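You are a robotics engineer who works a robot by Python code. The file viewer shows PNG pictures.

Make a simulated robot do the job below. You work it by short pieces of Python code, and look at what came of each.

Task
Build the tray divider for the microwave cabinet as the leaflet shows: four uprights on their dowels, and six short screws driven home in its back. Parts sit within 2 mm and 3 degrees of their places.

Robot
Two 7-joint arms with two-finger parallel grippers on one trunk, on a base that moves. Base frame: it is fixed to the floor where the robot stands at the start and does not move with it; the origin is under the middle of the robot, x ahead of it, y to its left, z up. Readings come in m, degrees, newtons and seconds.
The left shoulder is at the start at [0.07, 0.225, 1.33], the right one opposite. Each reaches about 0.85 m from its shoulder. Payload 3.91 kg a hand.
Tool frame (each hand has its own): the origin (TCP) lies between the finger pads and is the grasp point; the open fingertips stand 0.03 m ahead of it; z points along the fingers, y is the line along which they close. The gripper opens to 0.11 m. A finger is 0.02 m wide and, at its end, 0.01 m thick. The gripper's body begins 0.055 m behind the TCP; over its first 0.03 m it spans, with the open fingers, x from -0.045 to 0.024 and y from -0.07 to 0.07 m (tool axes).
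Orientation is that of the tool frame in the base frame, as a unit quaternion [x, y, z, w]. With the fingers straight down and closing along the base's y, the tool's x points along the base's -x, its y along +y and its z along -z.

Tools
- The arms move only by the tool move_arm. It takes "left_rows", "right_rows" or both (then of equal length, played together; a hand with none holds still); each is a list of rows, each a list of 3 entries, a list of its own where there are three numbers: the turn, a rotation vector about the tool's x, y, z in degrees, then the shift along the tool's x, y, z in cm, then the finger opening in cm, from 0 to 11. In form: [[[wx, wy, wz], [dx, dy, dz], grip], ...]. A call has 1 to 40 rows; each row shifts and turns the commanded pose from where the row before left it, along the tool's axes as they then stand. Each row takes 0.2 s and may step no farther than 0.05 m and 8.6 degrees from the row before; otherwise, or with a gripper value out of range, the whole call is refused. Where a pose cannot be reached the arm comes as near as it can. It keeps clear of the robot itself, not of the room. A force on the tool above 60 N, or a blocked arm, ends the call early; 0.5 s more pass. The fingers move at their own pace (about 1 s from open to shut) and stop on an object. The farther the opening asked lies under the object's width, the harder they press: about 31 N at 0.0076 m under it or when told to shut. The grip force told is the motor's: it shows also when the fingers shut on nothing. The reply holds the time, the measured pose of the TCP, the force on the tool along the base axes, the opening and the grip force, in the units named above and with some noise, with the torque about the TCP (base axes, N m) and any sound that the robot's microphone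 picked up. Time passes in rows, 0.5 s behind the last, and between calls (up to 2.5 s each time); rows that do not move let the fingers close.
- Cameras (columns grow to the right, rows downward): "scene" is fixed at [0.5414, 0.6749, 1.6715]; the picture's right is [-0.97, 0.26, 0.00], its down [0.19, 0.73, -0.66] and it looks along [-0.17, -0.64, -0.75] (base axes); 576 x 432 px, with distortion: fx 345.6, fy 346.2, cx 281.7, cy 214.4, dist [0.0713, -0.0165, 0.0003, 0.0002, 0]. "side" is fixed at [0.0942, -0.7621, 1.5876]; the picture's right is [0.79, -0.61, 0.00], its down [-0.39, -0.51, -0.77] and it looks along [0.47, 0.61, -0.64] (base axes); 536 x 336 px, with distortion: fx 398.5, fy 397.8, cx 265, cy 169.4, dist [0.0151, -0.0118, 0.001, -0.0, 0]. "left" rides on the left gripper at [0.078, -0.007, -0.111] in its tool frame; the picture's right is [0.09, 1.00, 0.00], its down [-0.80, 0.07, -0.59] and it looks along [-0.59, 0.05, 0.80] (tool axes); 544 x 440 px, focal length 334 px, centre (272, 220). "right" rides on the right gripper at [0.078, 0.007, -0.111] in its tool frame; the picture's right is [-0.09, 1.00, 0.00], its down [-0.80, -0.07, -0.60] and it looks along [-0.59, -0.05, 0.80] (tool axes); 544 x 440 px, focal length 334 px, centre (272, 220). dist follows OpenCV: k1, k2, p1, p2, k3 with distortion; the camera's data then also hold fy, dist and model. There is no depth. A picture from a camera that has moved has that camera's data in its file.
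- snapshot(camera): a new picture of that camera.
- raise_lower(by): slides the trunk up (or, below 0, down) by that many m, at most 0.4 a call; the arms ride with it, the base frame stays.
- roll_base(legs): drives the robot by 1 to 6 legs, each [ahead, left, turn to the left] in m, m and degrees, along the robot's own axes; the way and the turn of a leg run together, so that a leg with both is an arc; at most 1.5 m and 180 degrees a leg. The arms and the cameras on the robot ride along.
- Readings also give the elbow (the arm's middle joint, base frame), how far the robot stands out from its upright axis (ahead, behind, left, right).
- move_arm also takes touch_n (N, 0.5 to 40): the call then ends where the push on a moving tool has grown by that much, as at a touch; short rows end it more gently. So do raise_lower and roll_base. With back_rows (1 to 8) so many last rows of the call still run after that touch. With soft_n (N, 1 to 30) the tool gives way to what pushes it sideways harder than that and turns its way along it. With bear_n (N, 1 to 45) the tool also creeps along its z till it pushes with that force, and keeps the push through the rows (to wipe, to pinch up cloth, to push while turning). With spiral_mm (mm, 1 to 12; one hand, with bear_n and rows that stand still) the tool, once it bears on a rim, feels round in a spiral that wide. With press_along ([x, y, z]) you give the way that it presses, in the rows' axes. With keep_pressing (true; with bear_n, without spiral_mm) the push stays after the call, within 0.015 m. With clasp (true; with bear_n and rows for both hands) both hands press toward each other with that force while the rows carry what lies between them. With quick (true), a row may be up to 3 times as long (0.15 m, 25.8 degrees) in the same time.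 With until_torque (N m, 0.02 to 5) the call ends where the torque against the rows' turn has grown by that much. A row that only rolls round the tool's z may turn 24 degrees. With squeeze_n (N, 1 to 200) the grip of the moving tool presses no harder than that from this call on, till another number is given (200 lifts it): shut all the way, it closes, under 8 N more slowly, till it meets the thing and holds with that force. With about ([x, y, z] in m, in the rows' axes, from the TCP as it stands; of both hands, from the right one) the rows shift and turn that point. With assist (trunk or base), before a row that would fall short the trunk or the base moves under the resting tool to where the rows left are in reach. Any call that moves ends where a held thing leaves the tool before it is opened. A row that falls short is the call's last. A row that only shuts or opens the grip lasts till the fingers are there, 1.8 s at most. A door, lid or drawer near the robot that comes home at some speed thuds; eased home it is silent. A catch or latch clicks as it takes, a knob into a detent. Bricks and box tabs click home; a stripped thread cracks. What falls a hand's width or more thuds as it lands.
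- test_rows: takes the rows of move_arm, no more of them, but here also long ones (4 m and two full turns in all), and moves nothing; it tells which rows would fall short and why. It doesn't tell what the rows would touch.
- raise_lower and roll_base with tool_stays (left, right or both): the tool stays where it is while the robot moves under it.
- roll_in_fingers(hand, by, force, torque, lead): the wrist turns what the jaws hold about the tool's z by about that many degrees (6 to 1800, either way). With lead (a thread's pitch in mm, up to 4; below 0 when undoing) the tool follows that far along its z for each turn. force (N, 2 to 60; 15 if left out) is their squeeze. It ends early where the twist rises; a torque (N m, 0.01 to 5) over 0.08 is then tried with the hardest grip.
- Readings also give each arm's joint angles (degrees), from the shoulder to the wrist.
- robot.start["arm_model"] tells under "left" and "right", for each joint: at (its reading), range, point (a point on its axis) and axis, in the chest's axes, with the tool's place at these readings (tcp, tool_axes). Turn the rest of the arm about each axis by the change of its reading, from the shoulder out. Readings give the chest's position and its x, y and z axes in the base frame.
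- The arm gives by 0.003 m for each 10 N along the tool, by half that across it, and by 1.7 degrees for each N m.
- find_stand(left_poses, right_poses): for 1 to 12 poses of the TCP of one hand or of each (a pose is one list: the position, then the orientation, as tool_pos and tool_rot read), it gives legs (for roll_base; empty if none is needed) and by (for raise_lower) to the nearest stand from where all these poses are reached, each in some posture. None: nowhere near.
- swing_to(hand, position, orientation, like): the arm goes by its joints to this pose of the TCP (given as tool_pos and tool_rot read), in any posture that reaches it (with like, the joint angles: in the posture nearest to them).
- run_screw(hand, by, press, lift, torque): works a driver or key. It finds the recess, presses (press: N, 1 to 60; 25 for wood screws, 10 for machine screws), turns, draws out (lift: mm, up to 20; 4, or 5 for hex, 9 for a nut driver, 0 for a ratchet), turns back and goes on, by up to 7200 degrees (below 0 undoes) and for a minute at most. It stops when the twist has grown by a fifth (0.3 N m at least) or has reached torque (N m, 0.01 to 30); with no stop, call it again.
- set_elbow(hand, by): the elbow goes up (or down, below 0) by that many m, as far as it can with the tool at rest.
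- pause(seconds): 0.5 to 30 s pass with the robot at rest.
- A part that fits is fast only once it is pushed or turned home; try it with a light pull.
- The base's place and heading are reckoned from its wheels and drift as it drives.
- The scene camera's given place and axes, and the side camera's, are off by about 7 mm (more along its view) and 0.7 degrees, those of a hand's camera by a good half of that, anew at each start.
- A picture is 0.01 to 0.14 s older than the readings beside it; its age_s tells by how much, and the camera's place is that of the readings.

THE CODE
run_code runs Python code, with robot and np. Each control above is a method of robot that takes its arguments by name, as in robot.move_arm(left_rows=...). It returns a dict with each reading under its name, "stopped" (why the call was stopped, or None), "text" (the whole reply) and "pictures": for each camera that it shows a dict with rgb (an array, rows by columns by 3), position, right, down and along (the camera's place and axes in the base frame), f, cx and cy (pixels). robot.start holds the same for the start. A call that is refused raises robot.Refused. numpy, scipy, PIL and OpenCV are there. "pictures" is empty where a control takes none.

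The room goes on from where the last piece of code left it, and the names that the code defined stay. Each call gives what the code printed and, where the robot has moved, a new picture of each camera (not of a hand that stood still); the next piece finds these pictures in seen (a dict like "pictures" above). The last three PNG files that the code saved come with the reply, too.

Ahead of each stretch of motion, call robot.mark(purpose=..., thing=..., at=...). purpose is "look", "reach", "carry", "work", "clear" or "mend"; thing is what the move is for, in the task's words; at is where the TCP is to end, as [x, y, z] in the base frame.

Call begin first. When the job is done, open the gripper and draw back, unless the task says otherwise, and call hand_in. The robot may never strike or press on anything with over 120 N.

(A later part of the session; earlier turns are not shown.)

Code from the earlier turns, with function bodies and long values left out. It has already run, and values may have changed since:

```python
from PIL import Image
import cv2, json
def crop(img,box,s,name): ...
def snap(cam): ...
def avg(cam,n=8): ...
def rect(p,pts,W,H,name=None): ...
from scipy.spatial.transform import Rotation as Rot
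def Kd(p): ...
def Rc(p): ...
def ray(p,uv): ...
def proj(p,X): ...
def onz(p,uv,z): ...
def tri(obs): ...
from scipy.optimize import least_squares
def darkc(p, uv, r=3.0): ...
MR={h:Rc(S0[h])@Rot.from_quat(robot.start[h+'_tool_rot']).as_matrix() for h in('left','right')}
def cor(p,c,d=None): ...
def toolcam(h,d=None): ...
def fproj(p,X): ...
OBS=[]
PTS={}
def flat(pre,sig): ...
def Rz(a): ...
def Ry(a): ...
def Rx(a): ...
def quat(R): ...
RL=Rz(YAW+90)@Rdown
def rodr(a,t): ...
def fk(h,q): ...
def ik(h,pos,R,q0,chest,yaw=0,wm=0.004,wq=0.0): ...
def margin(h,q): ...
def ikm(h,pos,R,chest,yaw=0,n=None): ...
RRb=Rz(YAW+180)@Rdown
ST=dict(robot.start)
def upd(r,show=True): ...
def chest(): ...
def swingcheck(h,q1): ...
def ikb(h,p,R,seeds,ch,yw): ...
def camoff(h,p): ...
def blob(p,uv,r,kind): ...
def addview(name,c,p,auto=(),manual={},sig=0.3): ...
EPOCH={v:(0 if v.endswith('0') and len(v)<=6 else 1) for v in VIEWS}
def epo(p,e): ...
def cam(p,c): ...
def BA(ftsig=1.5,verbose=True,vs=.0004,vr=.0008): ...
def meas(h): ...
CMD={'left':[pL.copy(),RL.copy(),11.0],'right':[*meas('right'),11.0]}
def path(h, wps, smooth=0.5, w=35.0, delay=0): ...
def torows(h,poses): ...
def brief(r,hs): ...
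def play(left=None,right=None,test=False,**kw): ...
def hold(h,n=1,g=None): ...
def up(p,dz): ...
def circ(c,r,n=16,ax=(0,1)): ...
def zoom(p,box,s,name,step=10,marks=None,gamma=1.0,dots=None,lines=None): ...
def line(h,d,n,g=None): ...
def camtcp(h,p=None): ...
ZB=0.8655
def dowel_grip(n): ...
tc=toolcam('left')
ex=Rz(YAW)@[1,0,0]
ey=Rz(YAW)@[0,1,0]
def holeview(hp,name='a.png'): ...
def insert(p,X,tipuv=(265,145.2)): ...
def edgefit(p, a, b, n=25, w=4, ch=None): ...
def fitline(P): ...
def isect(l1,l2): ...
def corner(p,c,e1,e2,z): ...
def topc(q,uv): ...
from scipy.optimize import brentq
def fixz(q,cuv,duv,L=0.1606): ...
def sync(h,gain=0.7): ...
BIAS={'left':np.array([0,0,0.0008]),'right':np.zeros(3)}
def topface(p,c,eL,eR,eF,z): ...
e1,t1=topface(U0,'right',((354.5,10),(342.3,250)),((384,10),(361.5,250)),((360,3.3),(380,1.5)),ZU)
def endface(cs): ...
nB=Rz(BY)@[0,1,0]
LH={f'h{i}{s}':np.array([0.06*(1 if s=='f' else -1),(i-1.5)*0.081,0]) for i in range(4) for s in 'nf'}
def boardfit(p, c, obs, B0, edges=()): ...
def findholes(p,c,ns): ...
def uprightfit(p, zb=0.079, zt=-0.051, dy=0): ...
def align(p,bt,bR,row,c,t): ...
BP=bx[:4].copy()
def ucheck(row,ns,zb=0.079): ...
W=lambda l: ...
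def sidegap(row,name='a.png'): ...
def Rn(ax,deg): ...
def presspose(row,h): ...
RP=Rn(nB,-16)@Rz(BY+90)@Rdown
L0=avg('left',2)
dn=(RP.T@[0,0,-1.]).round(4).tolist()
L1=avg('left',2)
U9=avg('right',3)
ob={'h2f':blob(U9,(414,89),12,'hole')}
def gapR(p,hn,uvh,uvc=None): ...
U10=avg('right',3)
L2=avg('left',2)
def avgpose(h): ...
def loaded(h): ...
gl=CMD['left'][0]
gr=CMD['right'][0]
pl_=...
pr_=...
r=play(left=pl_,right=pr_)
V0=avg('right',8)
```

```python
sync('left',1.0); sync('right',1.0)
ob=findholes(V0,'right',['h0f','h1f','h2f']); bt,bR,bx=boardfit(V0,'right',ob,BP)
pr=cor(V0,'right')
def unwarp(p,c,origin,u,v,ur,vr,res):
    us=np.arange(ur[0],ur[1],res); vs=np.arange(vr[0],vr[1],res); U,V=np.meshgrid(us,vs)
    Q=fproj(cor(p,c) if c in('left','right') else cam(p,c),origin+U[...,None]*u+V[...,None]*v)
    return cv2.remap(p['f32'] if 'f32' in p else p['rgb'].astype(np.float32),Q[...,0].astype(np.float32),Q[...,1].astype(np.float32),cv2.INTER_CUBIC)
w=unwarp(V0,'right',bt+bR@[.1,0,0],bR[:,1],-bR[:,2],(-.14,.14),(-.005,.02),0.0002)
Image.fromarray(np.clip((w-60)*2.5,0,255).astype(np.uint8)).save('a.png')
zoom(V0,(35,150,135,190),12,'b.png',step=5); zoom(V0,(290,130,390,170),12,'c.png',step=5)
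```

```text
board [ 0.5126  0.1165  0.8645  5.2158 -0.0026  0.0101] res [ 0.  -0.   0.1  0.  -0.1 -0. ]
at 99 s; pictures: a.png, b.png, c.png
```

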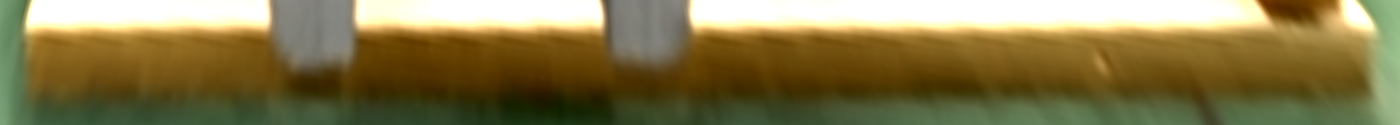

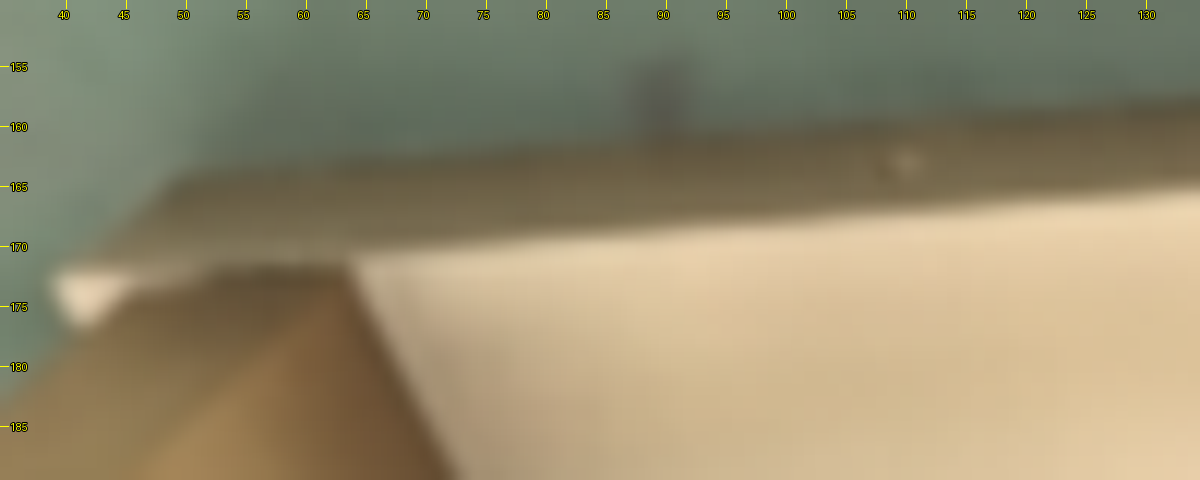

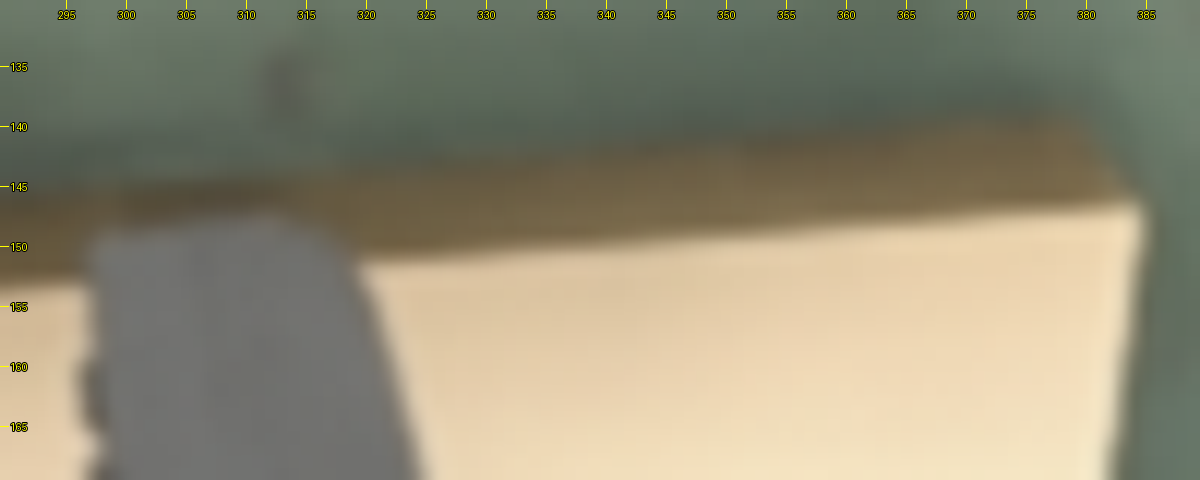

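```python
BP=np.array([0.5128,0.1166,ZB,5.2]); Bt=BP[:3].copy()
L3=avg('left',2)
def dowel_uv(p,uv):
    # centre of a dowel's bright top face near uv
    f=p['f32'].sum(2); x,y=uv
    for it in range(4):
        xi,yi=int(round(x)),int(round(y)); yy,xx=np.mgrid[yi-8:yi+9,xi-8:xi+9]; w=f[yy,xx]; rr=np.hypot(xx-x,yy-y)
        m=np.clip(w-np.percentile(w[rr<6.5],40),0,None)*(rr<5.5); x,y=(m*xx).sum()/m.sum(),(m*yy).sum()/m.sum()
    return np.array([x,y])
addview('left8','left',L3,['s_r0','s_r1','s_r2','s_l1','s_l4']); EPOCH['left8']=1
pl=cor(L3,'left'); print([ (o[1],(o[2]-fproj(pl,PTS[o[1]])).round(1)) for o in OBS if o[0]=='left8'])
gpL=dowel_grip('d_l2'); gpR=e1-0.058*t1; gpR[2]=0.9335
robot.mark(purpose='reach',thing='dowel',at=gpL.tolist())
pl_=path('left',[(up(gpL,0.02),RL,2.2,0.08),(gpL,RL,2.2,0.04)])
pr_=path('right',[(np.array([0.645,-0.05,1.04]),RRb,2.8,0.2),(np.r_[gpR[:2]+[0,0.02],1.045],RRb,2.8,0.2),(np.r_[gpR[:2],1.035],RRb,2.8,0.08)],smooth=0.6)
r=play(left=pl_,right=pr_)
L4=avg('left',2)
def gripview(p,name='a.png'):
    zoom(p,(230,135,300,195),10,name,step=5,marks=[fproj(tc,[0.0004,0.0005,0.020])])
gripview(L4)
```

```text
[('s_r0', array([-0.3,  3.4])), ('s_r1', array([1.6, 1.8])), ('s_r2', array([0.9, 2. ])), ('s_l1', array([1.9, 1.7])), ('s_l4', array([2.2, 2.7]))]
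t=102.8 stopped=None
 left pos [0.4959 0.4185 0.9044] err(mm) [ 0.5 -0.1 -0.6] rot err [ 0.39  0.26 -0.12] F [0.2, 0.0, 0.2] M [-0.02, -0.02, -0.04] w 0.0216 gf 0.1 q [  72.   55. -114.   92.  -52.  -12. -153.]
 right pos [ 0.6269 -0.3454  1.0348] err(mm) [ 3.6  1.8 -0.2] rot err [ 0.01 -0.23  0.39] F [0.6, 0.6, -0.8] M [-0.01, 0.0, -0.01] w 0.0277 gf 0.1 q [ 101.   89. -122.  104.  -69.   -5.  -68.]
  > left joints allow a turn about the tool's z of: [20.0, -340.0]
  > right joints allow a turn about the tool's z of: [240.0, -100.0]
at 103 s; pictures: scene, right, left, side, a.png
```

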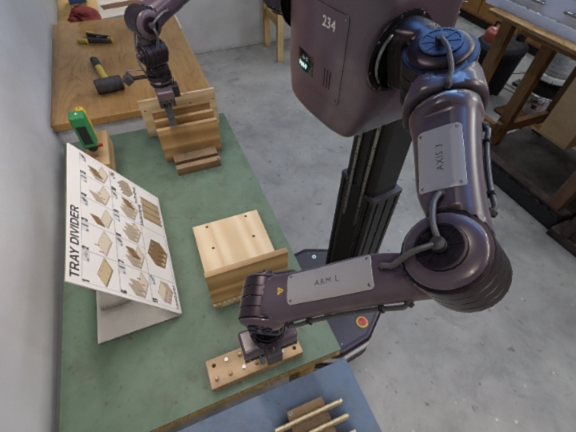

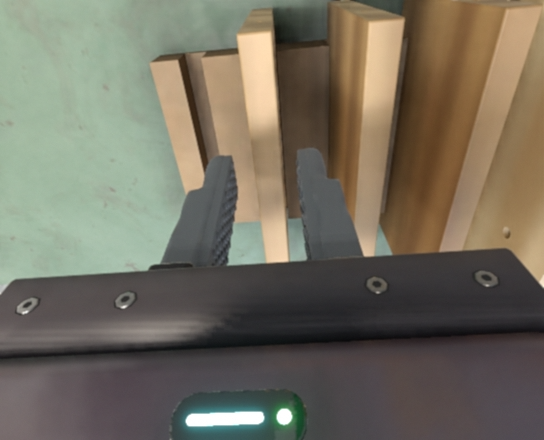

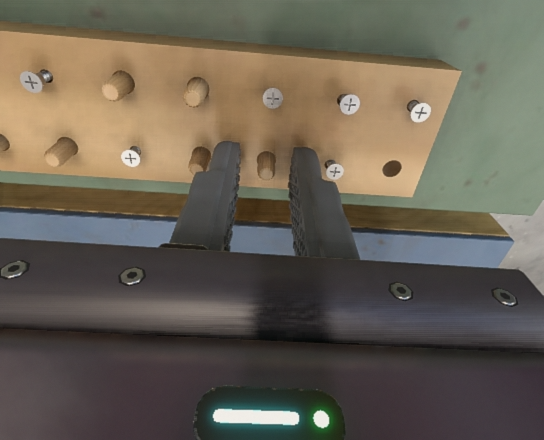

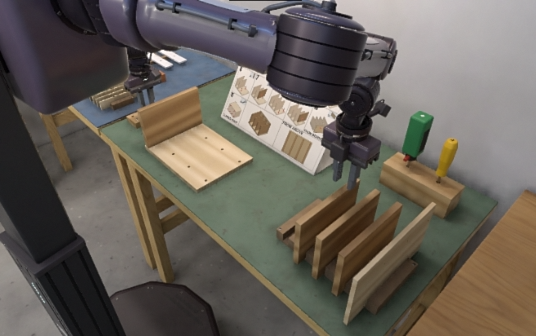

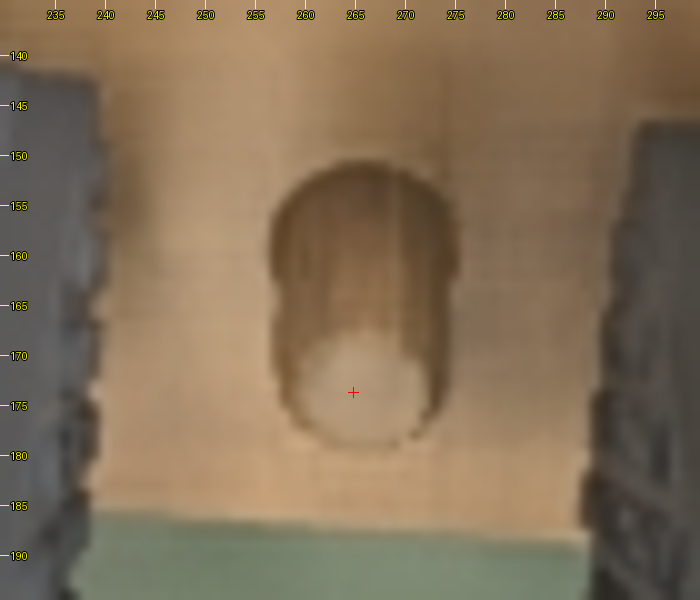

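```python
def Wb(l): return BP[:3]+Rz(BP[3])@np.array(l)
def carry_dowel(hn):
    hp=Wb(LH[hn]); g0=CMD['left'][0]; row=int(hn[1])
    r=play(left=hold('left',1,0.0))
    robot.mark(purpose='carry',thing='dowel',at=up(hp,0.040).tolist())
    over=Wb(LH[hn]+[0,0.045,0]); over[2]=1.068
    first=np.r_[g0[:2]+(over-g0)[:2]*(g0[1]-0.30)/(g0[1]-over[1]),1.068]
    pp=path('left',[(up(g0,0.022),RL,0,0.06),(up(g0,0.08),RL,0,0.16),(first,RL,0,0.22),(over,RL,0,0.22),(up(hp,0.125),RL,0,0.2),(up(hp,0.085),RL,0,0.12),(up(hp,0.066),RL,0,0.06)],smooth=0.5)
    t=play(left=pp,test=True)
    if 'every row' in t['text']: r=play(left=pp)
def dowelaim(hn,name='a.png',other=None):
    p=avg('left',3); ns=[hn]+([hn[:2]+'f'] if hn[2]=='n' else [])
    ob=findholes(p,'left',ns); pl=cor(p,'left'); T=camtcp('left',p); R=Rc(p).T@MR['left']
    zs=[T[2]-BIAS['left'][2],meas('left')[0][2],CMD['left'][0][2]]; dz=T[2]-BIAS['left'][2]-np.mean(zs)
    print('z estimates',np.round(zs,4),'dz %.1f'%(dz*1000),ob)
    if len(ob)==2:
        f=lambda d: np.linalg.norm(onz(pl,ob[ns[0]],ZB+d)-onz(pl,ob[ns[1]],ZB+d))-0.120
        d2=brentq(f,-.02,.02); print('dz by hole spacing %.1f'%(d2*1000)); dz=0.6*d2+0.4*dz
    X=onz(pl,ob[hn],ZB+dz)
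    # tip from the silhouette
    eT=edgefit(p,(262.5,138.7),(267.5,138.7),n=3,w=2.5); eL=edgefit(p,(258,141.5),(258,143),n=2,w=2); eR=edgefit(p,(273,145),(273,150),n=4,w=2)
    print('tip near edge',eT[:,1].round(1),'right side',eR[:,0].round(1))
    tipuv=np.array([eR[:,0].mean()-7.3,eT[:,1].min()+6.9]); tipt=onz(tc,tipuv,0.05)
    d=X-(T+R@tipt); print('tipuv',tipuv.round(1),'hole - tip',(d*1000).round(1))
    zoom(p,(235,110,300,190),10,name,step=5,marks=[ob[hn],tipuv],dots=fproj(pl,circ(X,.004)))
    return p,d
carry_dowel('h2n')
p,d=dowelaim('h2n')
```

```text
t=103.7 stopped=None
 left pos [0.4959 0.4185 0.9047] err(mm) [ 0.5 -0.1 -0.3] rot err [ 0.39  0.26 -0.12] F [-0.6, -1.1, 0.0] M [-0.02, 0.04, 0.01] w 0.0064 gf 31.3 q [  72.   55. -114.   92.  -52.  -12. -153.]
  > left joints allow a turn about the tool's z of: [20.0, -340.0]
18 rows; every row is in reach
t=107.8 stopped=None
 left pos [0.4493 0.1526 0.9303] err(mm) [-0.1  1.1 -1.2] rot err [ 0.15  0.17 -0.12] F [0.6, -0.8, 0.4] M [0.0, 0.02, 0.02] w 0.0064 gf 31.2 q [  76.   20. -120.  107.  -59.  -23. -104.]
  > left joints allow a turn about the tool's z of: [80.0, -290.0]
z estimates [0.9299 0.9303 0.9315] dz -0.7 {'h2n': array([265.3174, 134.4903]), 'h2f': array([ 33.8657, 113.1376])}
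dz by hole spacing 0.1
tip near edge [139.  139.4 139.1] right side [272.3 274.6 274.5 274.5]
tipuv [266.7 145.9] hole - tip [  0.8   0.4 -15.4]
at 108 s; pictures: scene, left, side, a.png
```

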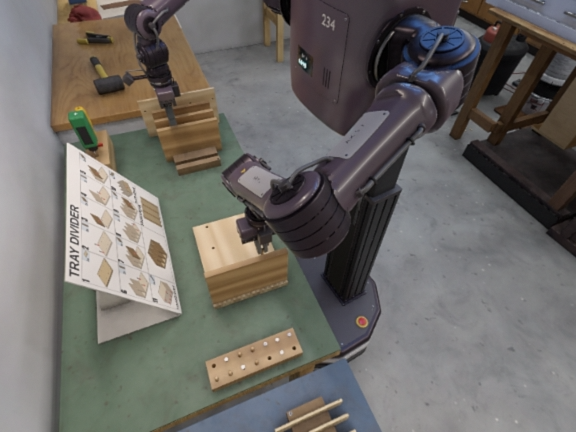

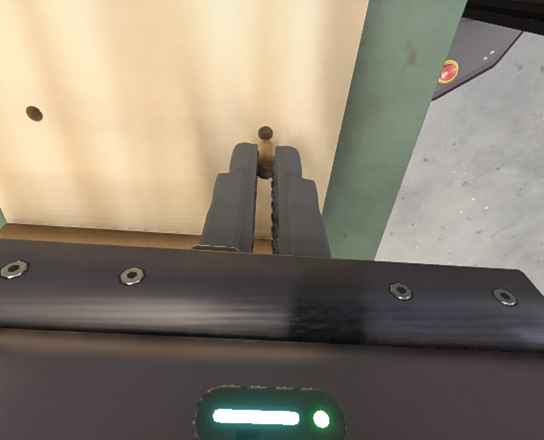

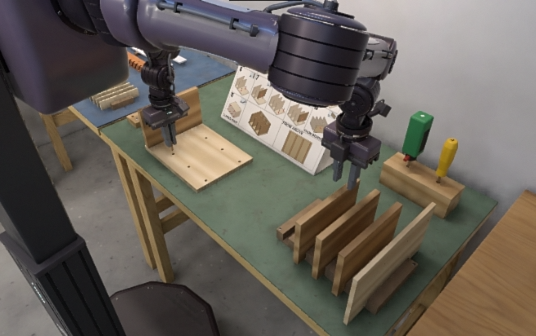

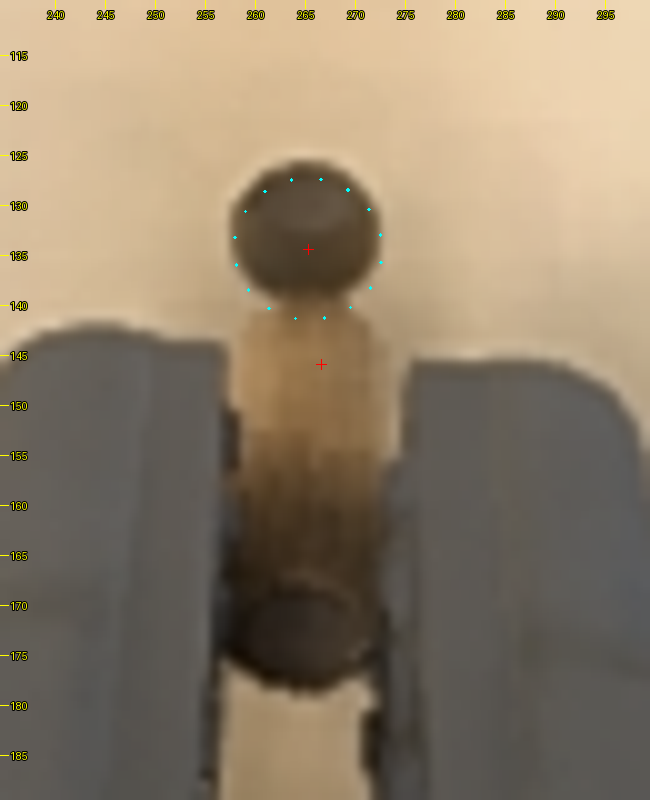

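```python
from scipy.ndimage import map_coordinates, gaussian_filter1d
def rimfit(p,c,uv0,z,a0=-200,a1=20,rad=0.004):
    pc=cor(p,c); g=p['f32'].sum(2); uv=np.array(uv0,float)
    for it in range(3):
        X=onz(pc,uv,z); rp=p['f']*rad/((X-pc['position'])@pc['along']); pts=[]
        for a in np.radians(np.linspace(a0,a1,23)):
            s=np.arange(rp*0.55,rp*1.45+1,.2); pr=map_coordinates(g,[uv[1]+s*np.sin(a),uv[0]+s*np.cos(a)],order=1)
            d=gaussian_filter1d(pr,2,order=1,mode='nearest'); i=np.argmax(d); m=np.clip(d-.5*d[i],0,None); ss=(m*s).sum()/m.sum(); pts.append(uv+ss*np.array([np.cos(a),np.sin(a)]))
        Q=onz(pc,np.array(pts),z)[:,:2]
        s=least_squares(lambda x:np.r_[(np.linalg.norm(Q-x[:2],axis=1)-x[2])/0.0001,(x[2]-rad*1.02)/0.00005],np.r_[X[:2],rad],loss='soft_l1',x_scale=1e-4)
        uv=fproj(pc,np.r_[s.x[:2],z])
    return uv
def dowelaim(hn,name='a.png',tipuv=(265.8,145.6),p=None):
    p=avg('left',3) if p is None else p; ns=[hn]+([hn[:2]+'f'] if hn[2]=='n' else [])
    ob=findholes(p,'left',ns); pl=cor(p,'left'); T=camtcp('left',p); R=Rc(p).T@MR['left']
    ob[hn]=rimfit(p,'left',ob[hn]-[0,1.5],ZB)
    zs=[T[2]-BIAS['left'][2],meas('left')[0][2],CMD['left'][0][2]]; dz=T[2]-BIAS['left'][2]-np.mean(zs)
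    print('z estimates',np.round(zs,4),'dz %.1f'%(dz*1000),ob)
    if len(ob)==2:
        f=lambda d: np.linalg.norm(onz(pl,ob[ns[0]],ZB+d)-onz(pl,ob[ns[1]],ZB+d))-0.120
        d2=brentq(f,-.02,.02); print('dz by hole spacing %.1f'%(d2*1000)); dz=0.6*d2+0.4*dz
    X=onz(pl,ob[hn],ZB+dz); tipt=onz(tc,np.array(tipuv),0.05)
    d=X-(T+R@tipt); print('hole - tip',(d*1000).round(1))
    zoom(p,(235,110,300,190),10,name,step=5,marks=[ob[hn],tipuv],dots=fproj(pl,circ(X,.004)))
    return p,d
p,d=dowelaim('h2n',p=p)
def dowel_in(d):
    g0,R0,_=CMD['left']; g1=g0+[d[0],d[1],d[2]+0.006]
    robot.mark(purpose='work',thing='dowel',at=up(g1,-0.016).tolist())
    ps=[(g0+(g1-g0)*t,R0,0.0) for t in (0.45,1.0)]+[(up(g1,-z*0.001),R0,0.0) for z in (3,5.5,8,11,14,16,18,20,22,23.5)]
    r=play(left=ps,touch_n=15)
    q=avg('left',2); z=(meas('left')[0][2]+camtcp('left',q)[2]-0.001)/2
    print('tcp over board %.1f mm (home at about 41)'%((z-ZB)*1000))
    zoom(q,(235,120,300,195),8,'b.png',step=5)
    return z-ZB,q
dep,q=dowel_in(d)
```

```text
z estimates [0.9299 0.9303 0.9315] dz -0.7 {'h2n': array([265.0491, 133.0206]), 'h2f': array([ 33.8657, 113.1376])}
dz by hole spacing -0.2
hole - tip [  0.5  -0.2 -15.6]
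t=110.5 stopped=stopped in row 11 (left hand): the force on the tool changed by as much as was asked; the commanded pose now lies on the row's line, as far along as the tool got
 left pos [0.4489 0.1517 0.906 ] err(mm) [-1.   0.4  7.6] rot err [ 0.06  0.41 -0.37] F [-2.4, -0.2, -1.1] M [0.02, 0.04, 0.0] w 0.0064 gf 31.0 q [  74.   19. -122.  103.  -56.  -23. -107.]
  > left joints allow a turn about the tool's z of: [80.0, -300.0]
  > stopped in row 11 (left hand): the force on the tool changed by as much as was asked; the commanded pose now lies on the row's line, as far along as the tool got
tcp over board 41.0 mm (home at about 41)
at 110 s; pictures: scene, left, side, a.png, b.png
```

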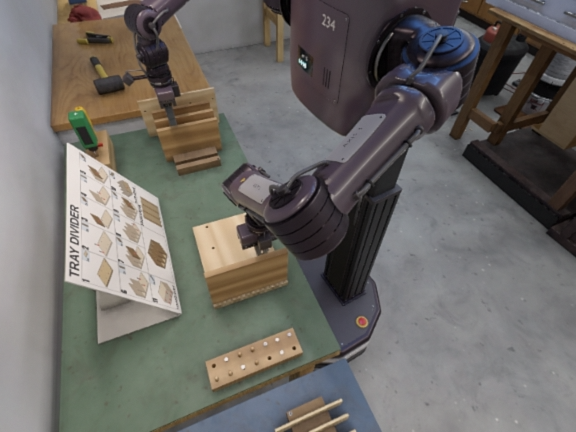

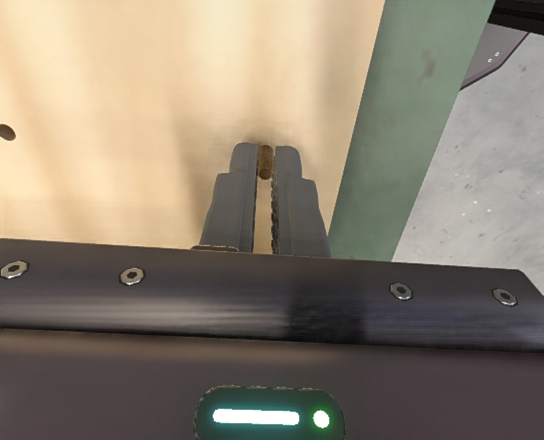

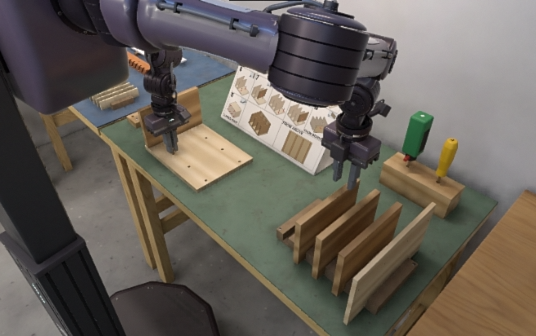

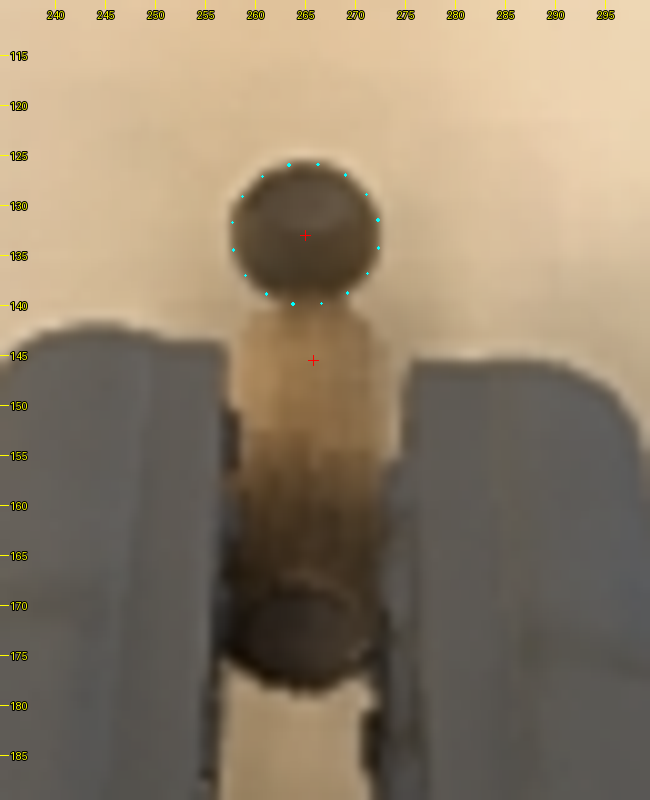

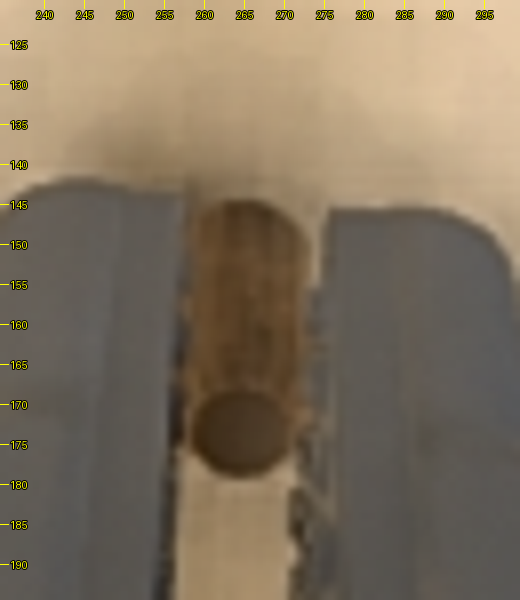

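```python
def fetch_dowel(dn,frm_row):
    g0=CMD['left'][0]; gp=dowel_grip(dn)
    robot.mark(purpose='reach',thing='dowel',at=gp.tolist())
    r=play(left=hold('left',1,2.2)); sync('left',0.6); g0=CMD['left'][0]
    a=np.r_[g0[:2],0.98]; b=np.r_[g0[:2]+0.04*nB,1.055]; y2=0.30
    c=np.r_[b[:2]+(gp-b)[:2]*(y2-b[1])/(gp[1]-b[1]),1.055]
    pp=path('left',[(up(g0,0.02),RL,2.2,0.08),(a,RL,2.2,0.18),(b,RL,2.2,0.22),(c,RL,2.2,0.24),(up(gp,0.06),RL,2.2,0.22),(up(gp,0.02),RL,2.2,0.1),(gp,RL,2.2,0.045)],smooth=0.5)
    t=play(left=pp,test=True)
    if 'every row' in t['text']: r=play(left=pp)
    return dowel_centre()
def dowel_centre():
    p=avg('left',2); gripview(p)
    eL=edgefit(p,(256.5,157),(256.5,162),n=4,w=5); eR=edgefit(p,(275,157),(275,162),n=4,w=5); x=(eL[:,0].mean()+eR[:,0].mean())/2
    eT=edgefit(p,(x-2,150.5),(x+2,150.5),n=3,w=6)
    print('dowel base x %.1f (266), near edge y %.1f (150.5)'%(x,eT[:,1].mean()))
    return x,eT[:,1].mean()
xy=fetch_dowel('d_l6',2)
```

```text
t=111.2 stopped=None
 left pos [0.4513 0.1518 0.9073] err(mm) [2.4 0.1 1.3] rot err [0. 0. 0.] F [-1.5, 0.3, 1.6] M [-0.02, 0.0, -0.02] w 0.0225 gf 0.2 q [  74.   19. -122.  103.  -57.  -23. -107.]
  > left joints allow a turn about the tool's z of: [80.0, -300.0]
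Traceback (most recent call last):
  File "code65", line 18, in <module>
    xy=fetch_dowel('d_l6',2)
  File "code65", line 6, in fetch_dowel
    a=np.r_[g0[:2],0.98]; b=np.r_[g0[:2]+0.04*nB,1.055]; y2=0.30
                                  ~~~~~~^~~~~~~~
ValueError: operands could not be broadcast together with shapes (2,) (3,)
at 111 s; pictures: scene, left, side
```

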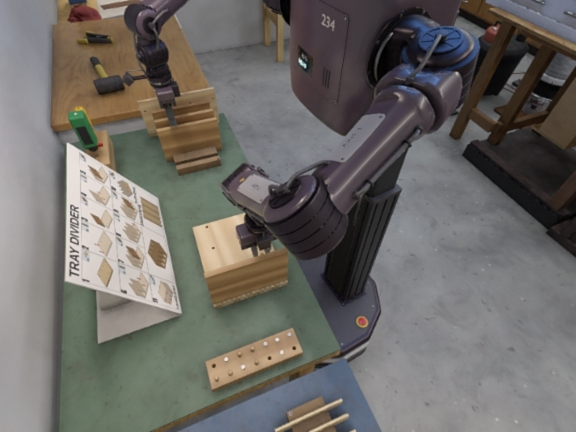

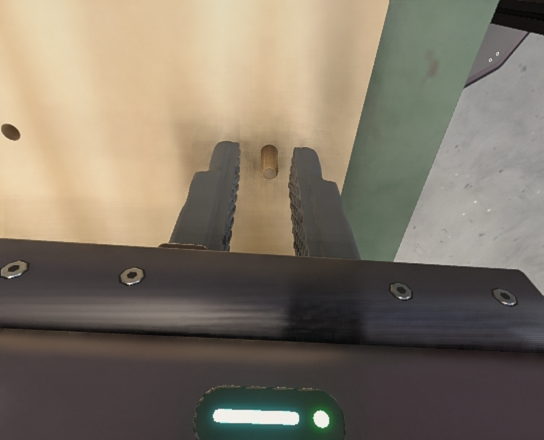

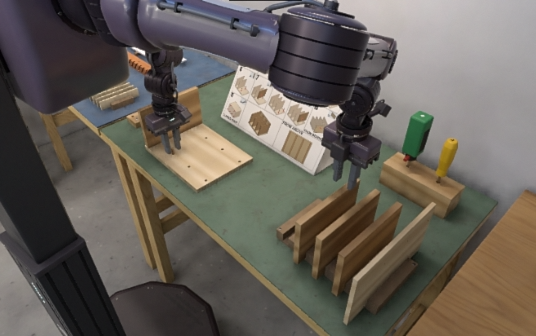

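```python
def fetch_dowel(dn,release=True):
    gp=dowel_grip(dn)
    robot.mark(purpose='reach',thing='dowel',at=gp.tolist())
    if release: r=play(left=hold('left',1,2.2)); sync('left',0.6)
    g0=CMD['left'][0]
    a=np.r_[g0[:2],0.98]; b=np.r_[g0[:2]+0.04*nB[:2],1.055]; y2=0.30
    c=np.r_[b[:2]+(gp-b)[:2]*(y2-b[1])/(gp[1]-b[1]),1.055]
    pp=path('left',[(up(g0,0.02),RL,2.2,0.08),(a,RL,2.2,0.18),(b,RL,2.2,0.22),(c,RL,2.2,0.22),(up(gp,0.06),RL,2.2,0.22),(up(gp,0.02),RL,2.2,0.1),(gp,RL,2.2,0.045)],smooth=0.5)
    t=play(left=pp,test=True)
    if 'every row' in t['text']: r=play(left=pp)
    return dowel_centre()
xy=fetch_dowel('d_l6',False)
```

```text
19 rows; every row is in reach
t=115.3 stopped=None
 left pos [0.6135 0.4314 0.9066] err(mm) [-1.1  0.7  1.6] rot err [ 0.34 -0.31  0.2 ] F [-0.4, -1.2, 0.6] M [0.0, 0.01, -0.02] w 0.0225 gf 0.1 q [  78.   34. -122.   65.  -51.    6. -153.]
  > left joints allow a turn about the tool's z of: [30.0, -360.0]
dowel base x 262.2 (266), near edge y 147.6 (150.5)
at 115 s; pictures: scene, left, side, a.png
```

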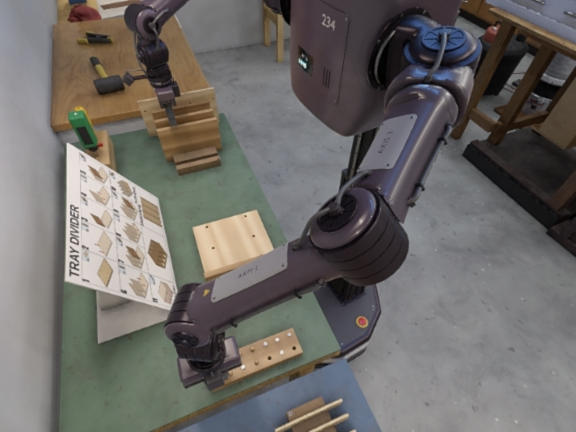

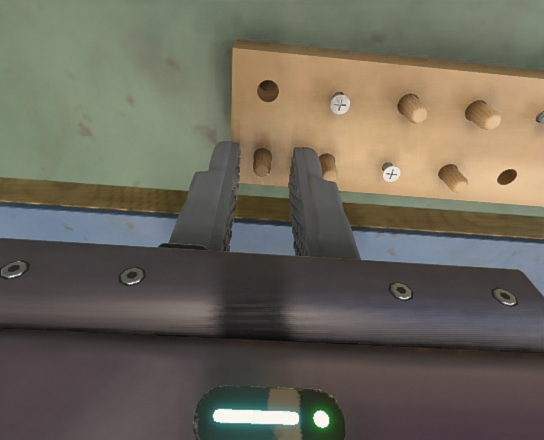

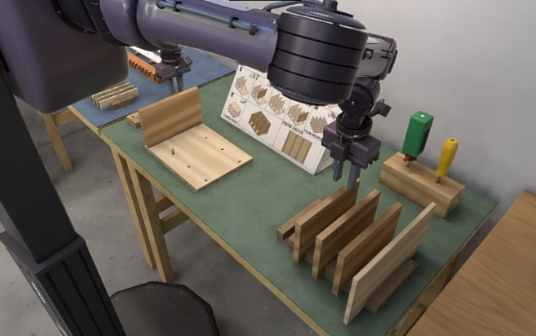

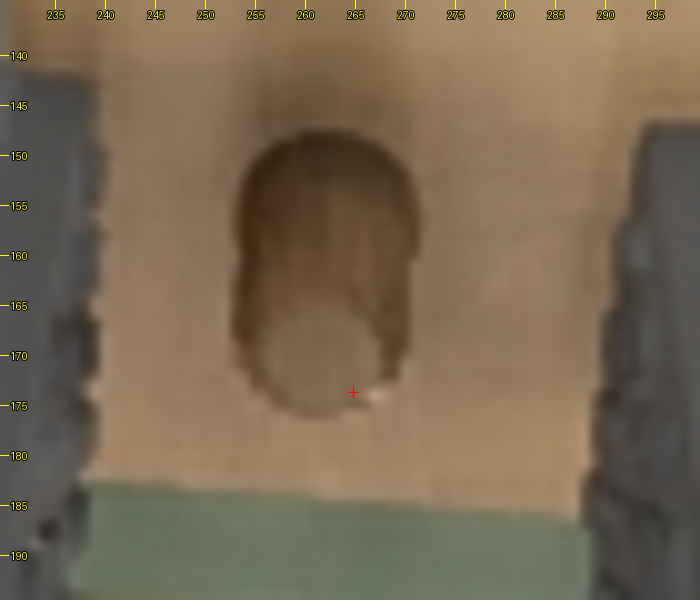

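```python
def centre_and_carry(xy,hn):
    pm,_=avgpose('left'); dz=(ZB+0.0393)-pm[2]
    dy=(xy[1]-150.5+dz*1000*(-1.08))*0.00052; dx=-(xy[0]-266)*0.00046
    d=ex*dx+ey*dy+[0,0,dz]; print('centre',(d*1000).round(1))
    g0=CMD['left'][0]+d; R0=CMD['left'][1]
    r=play(left=([(g0,R0,2.2)] if np.linalg.norm(d)>0.0007 else [])+[(g0,R0,0.0)]); sync('left',0.6)
    hp=Wb(LH[hn]); g0=CMD['left'][0]
    robot.mark(purpose='carry',thing='dowel',at=up(hp,0.040).tolist())
    over=Wb(LH[hn]+[0,0.045,0]); over[2]=1.068
    first=np.r_[g0[:2]+(over-g0)[:2]*(g0[1]-0.30)/(g0[1]-over[1]),1.068]
    pp=path('left',[(up(g0,0.022),R0,0,0.06),(up(g0,0.08),RL,0,0.16),(first,RL,0,0.22),(over,RL,0,0.22),(up(hp,0.125),RL,0,0.2),(up(hp,0.09),RL,0,0.12),(up(hp,0.068),RL,0,0.06)],smooth=0.5)
    t=play(left=pp,test=True)
    if 'every row' in t['text']: r=play(left=pp)
centre_and_carry(xy,'h2f')
p,d=dowelaim('h2f')
```

```text
centre [ 1.8  0.1 -2.5]
t=116.2 stopped=None
 left pos [0.6147 0.4318 0.9043] err(mm) [-1.7  1.1  1.8] rot err [ 0.42 -0.22  0.2 ] F [-0.1, 0.5, 0.9] M [0.0, 0.0, -0.01] w 0.0063 gf 31.5 q [  78.   34. -122.   63.  -51.    6. -153.]
  > left joints allow a turn about the tool's z of: [30.0, -360.0]
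18 rows; every row is in reach
t=120.1 stopped=None
 left pos [0.5675 0.1642 0.9335] err(mm) [-1.4  1.8  0. ] rot err [0.  0.  0.2] F [-0.5, -0.1, 0.4] M [-0.02, 0.0, 0.0] w 0.0063 gf 30.6 q [  78.   15. -116.   85.  -60.  -10. -117.]
  > left joints allow a turn about the tool's z of: [70.0, -310.0]
z estimates [0.9344 0.9335 0.9335] dz 0.6 {'h2f': array([266.0168, 129.6197])}
hole - tip [  0.3  -0.9 -19.1]
at 120 s; pictures: scene, left, side, a.png
```

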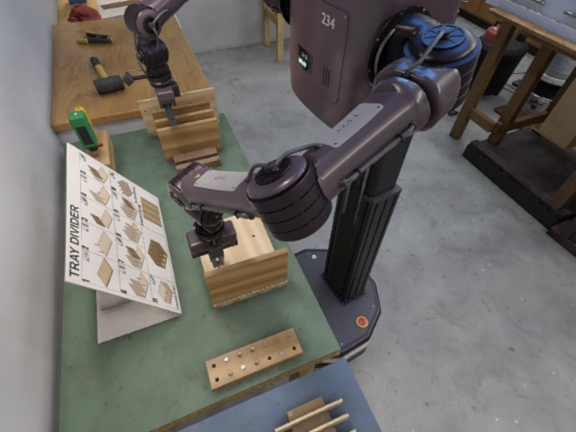

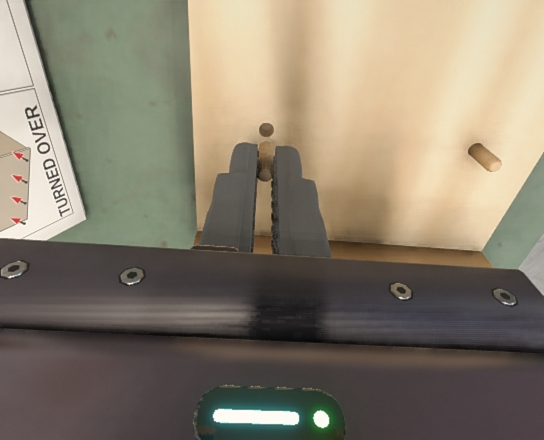

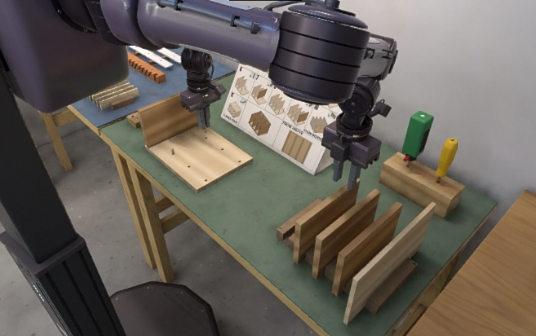

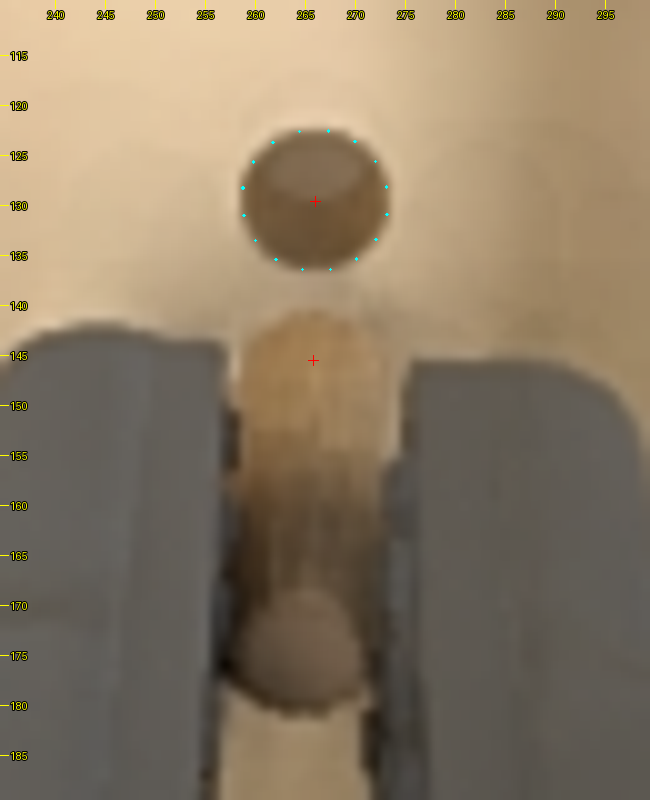

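```python
def farscale(p,hn,duv):
    pl=cor(p,'left'); h=rimfit(p,'left',findholes(p,'left',[hn])[hn]-[0,1.5],ZB)
    f=lambda d: np.linalg.norm((onz(pl,h,ZB+d)-onz(pl,np.array(duv),ZB+d+0.0203))[:2])-0.120
    return brentq(f,-.02,.02)
def aim2(p,hn,tipuv,tipz,dz):
    pl=cor(p,'left'); T=camtcp('left',p); R=Rc(p).T@MR['left']; h=rimfit(p,'left',findholes(p,'left',[hn])[hn]-[0,1.5],ZB)
    d=onz(pl,h,ZB+dz)-(T+R@onz(tc,np.array(tipuv),tipz)); print('hole - tip',(d*1000).round(1)); return d
duv=dowel_uv(p,(494.5,164.5)); print(duv,farscale(p,'h2f',duv))
zoom(p,(460,135,510,180),12,'a.png',step=5,marks=[duv])
d=aim2(p,'h2f',(265.8,147.2),0.0492,0.0006)
```

```text
[499.1098 170.9922] 0.005139758497592575
hole - tip [  0.4  -1.3 -19.9]
at 120 s; pictures: a.png
```

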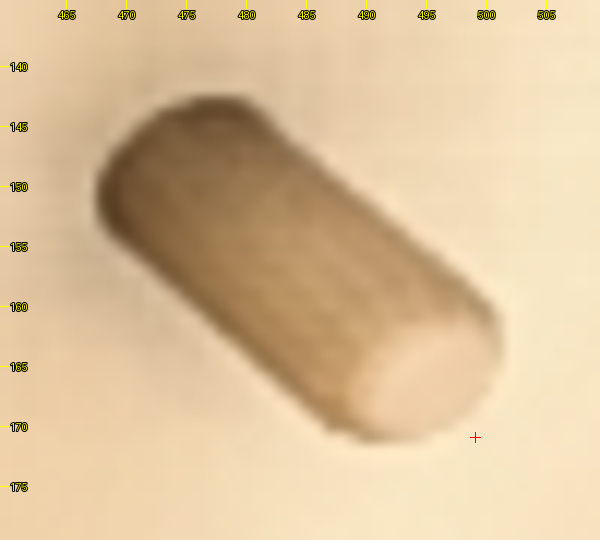

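```python
def farscale(p,hn):
    pl=cor(p,'left'); h=rimfit(p,'left',findholes(p,'left',[hn])[hn]-[0,1.5],ZB)
    Xh=onz(pl,h,ZB); n=rimfit(p,'left',fproj(pl,Xh-0.12*(Rz(BP[3])@[1,0,0])),ZB,-205,-60)
    f=lambda d: np.linalg.norm(onz(pl,h,ZB+d)-onz(pl,n,ZB+d))-0.120
    dz=brentq(f,-.02,.02); print('near dowel foot',n,'dz %.1f'%(dz*1000)); return dz
dz=farscale(p,'h2f')
assert abs(dz-0.0006)<0.0025
d=aim2(p,'h2f',(265.8,147.2),0.0492,0.5*dz+0.5*0.0006)
dep,q=dowel_in(d)
```

```text
near dowel foot [475.0401 149.2238] dz -0.1
hole - tip [  0.3  -1.2 -20.3]
t=122.3 stopped=stopped in row 8 (left hand): the force on the tool changed by as much as was asked; the commanded pose now lies on the row's line, as far along as the tool got
 left pos [0.569  0.1626 0.9134] err(mm) [-0.2  1.4 17.7] rot err [0.  0.  0.2] F [-0.1, -0.2, 0.0] M [0.02, -0.05, -0.03] w 0.0063 gf 30.9 q [  75.   13. -117.   82.  -58.  -10. -119.]
  > left joints allow a turn about the tool's z of: [70.0, -320.0]
  > stopped in row 8 (left hand): the force on the tool changed by as much as was asked; the commanded pose now lies on the row's line, as far along as the tool got
tcp over board 48.0 mm (home at about 41)
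at 122 s; pictures: scene, left, side, b.png
```

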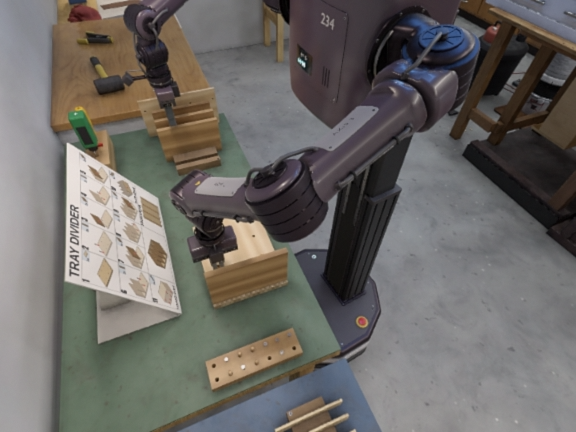

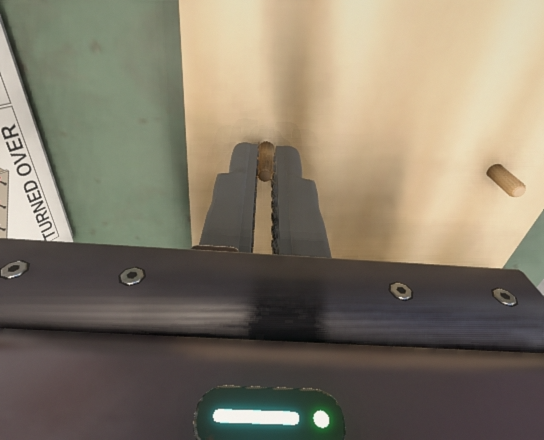

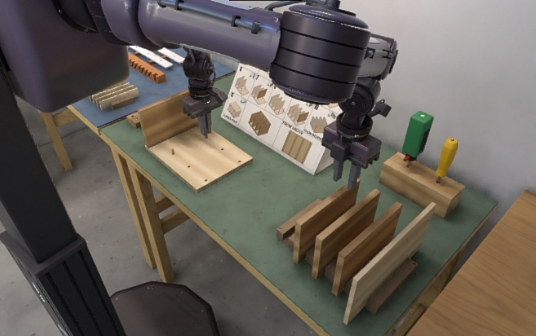

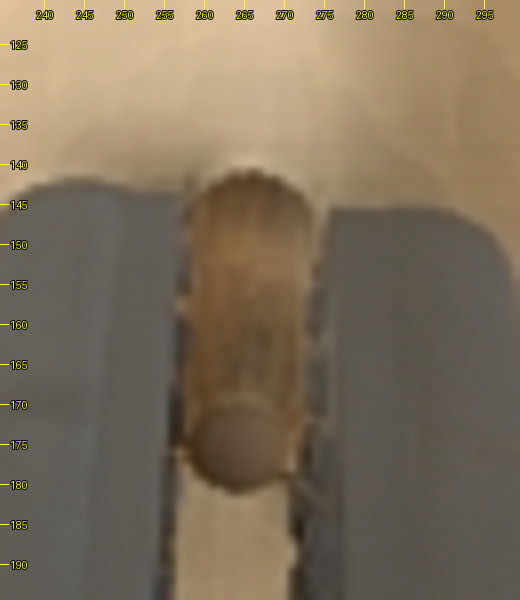

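```python
def hiddenhole(q,p_hover,hn,edge,edge_h):
    # board frame from the near dowel's foot and the far edge; the hole's place in it comes from the hover picture
    out=[]
    for pic,eg in ((p_hover,edge_h),(q,edge)):
        pl=cor(pic,'left'); E=edgefit(pic,*eg,n=30,w=5)
        X0=Wb(LH[hn[:2]+'n']); n=rimfit(pic,'left',fproj(pl,X0),ZB,-205,-60); n=rimfit(pic,'left',n,ZB,-205,-60)
        def geo(dz):
            l=fitline(onz(pl,E,ZB+dz)); t=l[1]*np.sign(l[1][1]); u=np.array([t[1],-t[0],0]); N=onz(pl,n,ZB+dz); return N,u,t,(l[0]-N)@u
        dz=brentq(lambda d: geo(d)[3]-0.160,-.02,.02); N,u,t,_=geo(dz); out.append((pl,N,u,t,dz)); print('foot',n,'dz %.1f'%(dz*1000),'yaw',np.degrees(np.arctan2(u[1],u[0])).round(2))
    pl,N,u,t,dz=out[0]; h=onz(pl,rimfit(p_hover,'left',findholes(p_hover,'left',[hn])[hn]-[0,1.5],ZB),ZB+dz); a,b=(h-N)@u,(h-N)@t; print('hole in board frame',a,b)
    pl,N,u,t,dz=out[1]; X=N+a*u+b*t; return X,fproj(pl,X)
X,uv=hiddenhole(q,p,'h2f',((179,10),(190,230)),((188,10),(196.5,200)))
T=camtcp('left',q); R=Rc(q).T@MR['left']; print('hole uv',uv,'in tool',R.T@(X-T)*1000,'tip',onz(tc,np.array([265.8,147.4]),0.049)*1000)
zoom(q,(245,125,290,190),14,'a.png',step=5,dots=fproj(cor(q,'left'),circ(X,.004,24)))
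```

```text
foot [475.0401 149.2238] dz 0.0 yaw 5.11
foot [487.8629 161.2702] dz -5.3 yaw 5.03
hole in board frame 0.1198706830462484 0.00035497975923895486
hole uv [264.5561 140.7636] in tool [ 0.6867 -0.0964 54.3817] tip [-0.4809  0.6815 49.    ]
at 122 s; pictures: a.png
```

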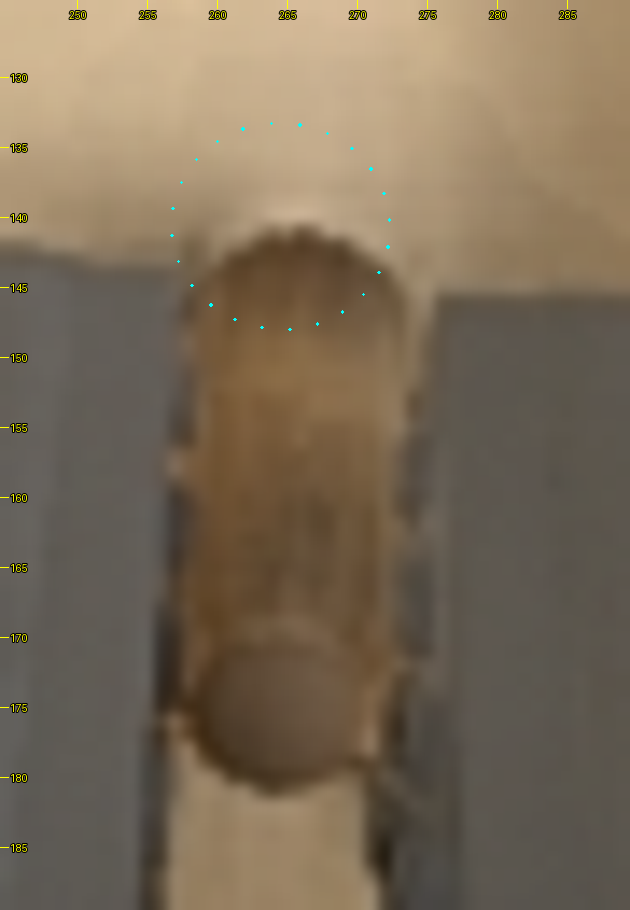

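```python
def footseed(p,uv):
    # darkest compact spot near uv, then back to the circle's centre
    g=cv2.GaussianBlur(p['f32'].sum(2),(0,0),2.5); x,y=int(uv[0]),int(uv[1]); w=g[y-14:y+15,x-14:x+15]; j,i=np.unravel_index(np.argmin(w),w.shape)
    return np.array([x-14+i,y-14+j])+[2.0,1.5]
def hiddenhole(q,p_hover,hn,edge,edge_h):
    out=[]
    for pic,eg in ((p_hover,edge_h),(q,edge)):
        pl=cor(pic,'left'); E=edgefit(pic,*eg,n=30,w=5)
        n=footseed(pic,fproj(pl,Wb(LH[hn[:2]+'n']))); n=rimfit(pic,'left',n,ZB,-205,-60); n=rimfit(pic,'left',n,ZB,-205,-60)
        def geo(dz):
            l=fitline(onz(pl,E,ZB+dz)); t=l[1]*np.sign(l[1][1]); u=np.array([t[1],-t[0],0]); N=onz(pl,n,ZB+dz); return N,u,t,(l[0]-N)@u
        dz=brentq(lambda d: geo(d)[3]-0.160,-.02,.02); N,u,t,_=geo(dz); out.append((pl,N,u,t,dz)); print('foot',n,'dz %.1f'%(dz*1000),'yaw',np.degrees(np.arctan2(u[1],u[0])).round(2))
    pl,N,u,t,dz=out[0]; h=onz(pl,rimfit(p_hover,'left',findholes(p_hover,'left',[hn])[hn]-[0,1.5],ZB),ZB+dz); a,b=(h-N)@u,(h-N)@t; print('hole in board frame',a,b)
    pl,N,u,t,dz=out[1]; X=N+a*u+b*t; return X,fproj(pl,X)
X,uv=hiddenhole(q,p,'h2f',((179,10),(190,230)),((188,10),(196.5,200)))
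print('hole uv',uv,'in tool',R.T@(X-T)*1000,'tip',onz(tc,np.array([265.8,147.4]),0.049)*1000)
zoom(q,(245,125,290,190),14,'a.png',step=5,dots=fproj(cor(q,'left'),circ(X,.004,24)))
zoom(q,(480,155,530,200),12,'b.png',step=5)
```

```text
foot [475.0401 149.2238] dz 0.0 yaw 5.11
foot [494.3264 170.4232] dz 0.7 yaw 5.03
hole in board frame 0.11987068303230766 0.00035497974756252653
hole uv [266.6792 149.896 ] in tool [-1.4986  1.205  48.3632] tip [-0.4809  0.6815 49.    ]
at 122 s; pictures: a.png, b.png
```

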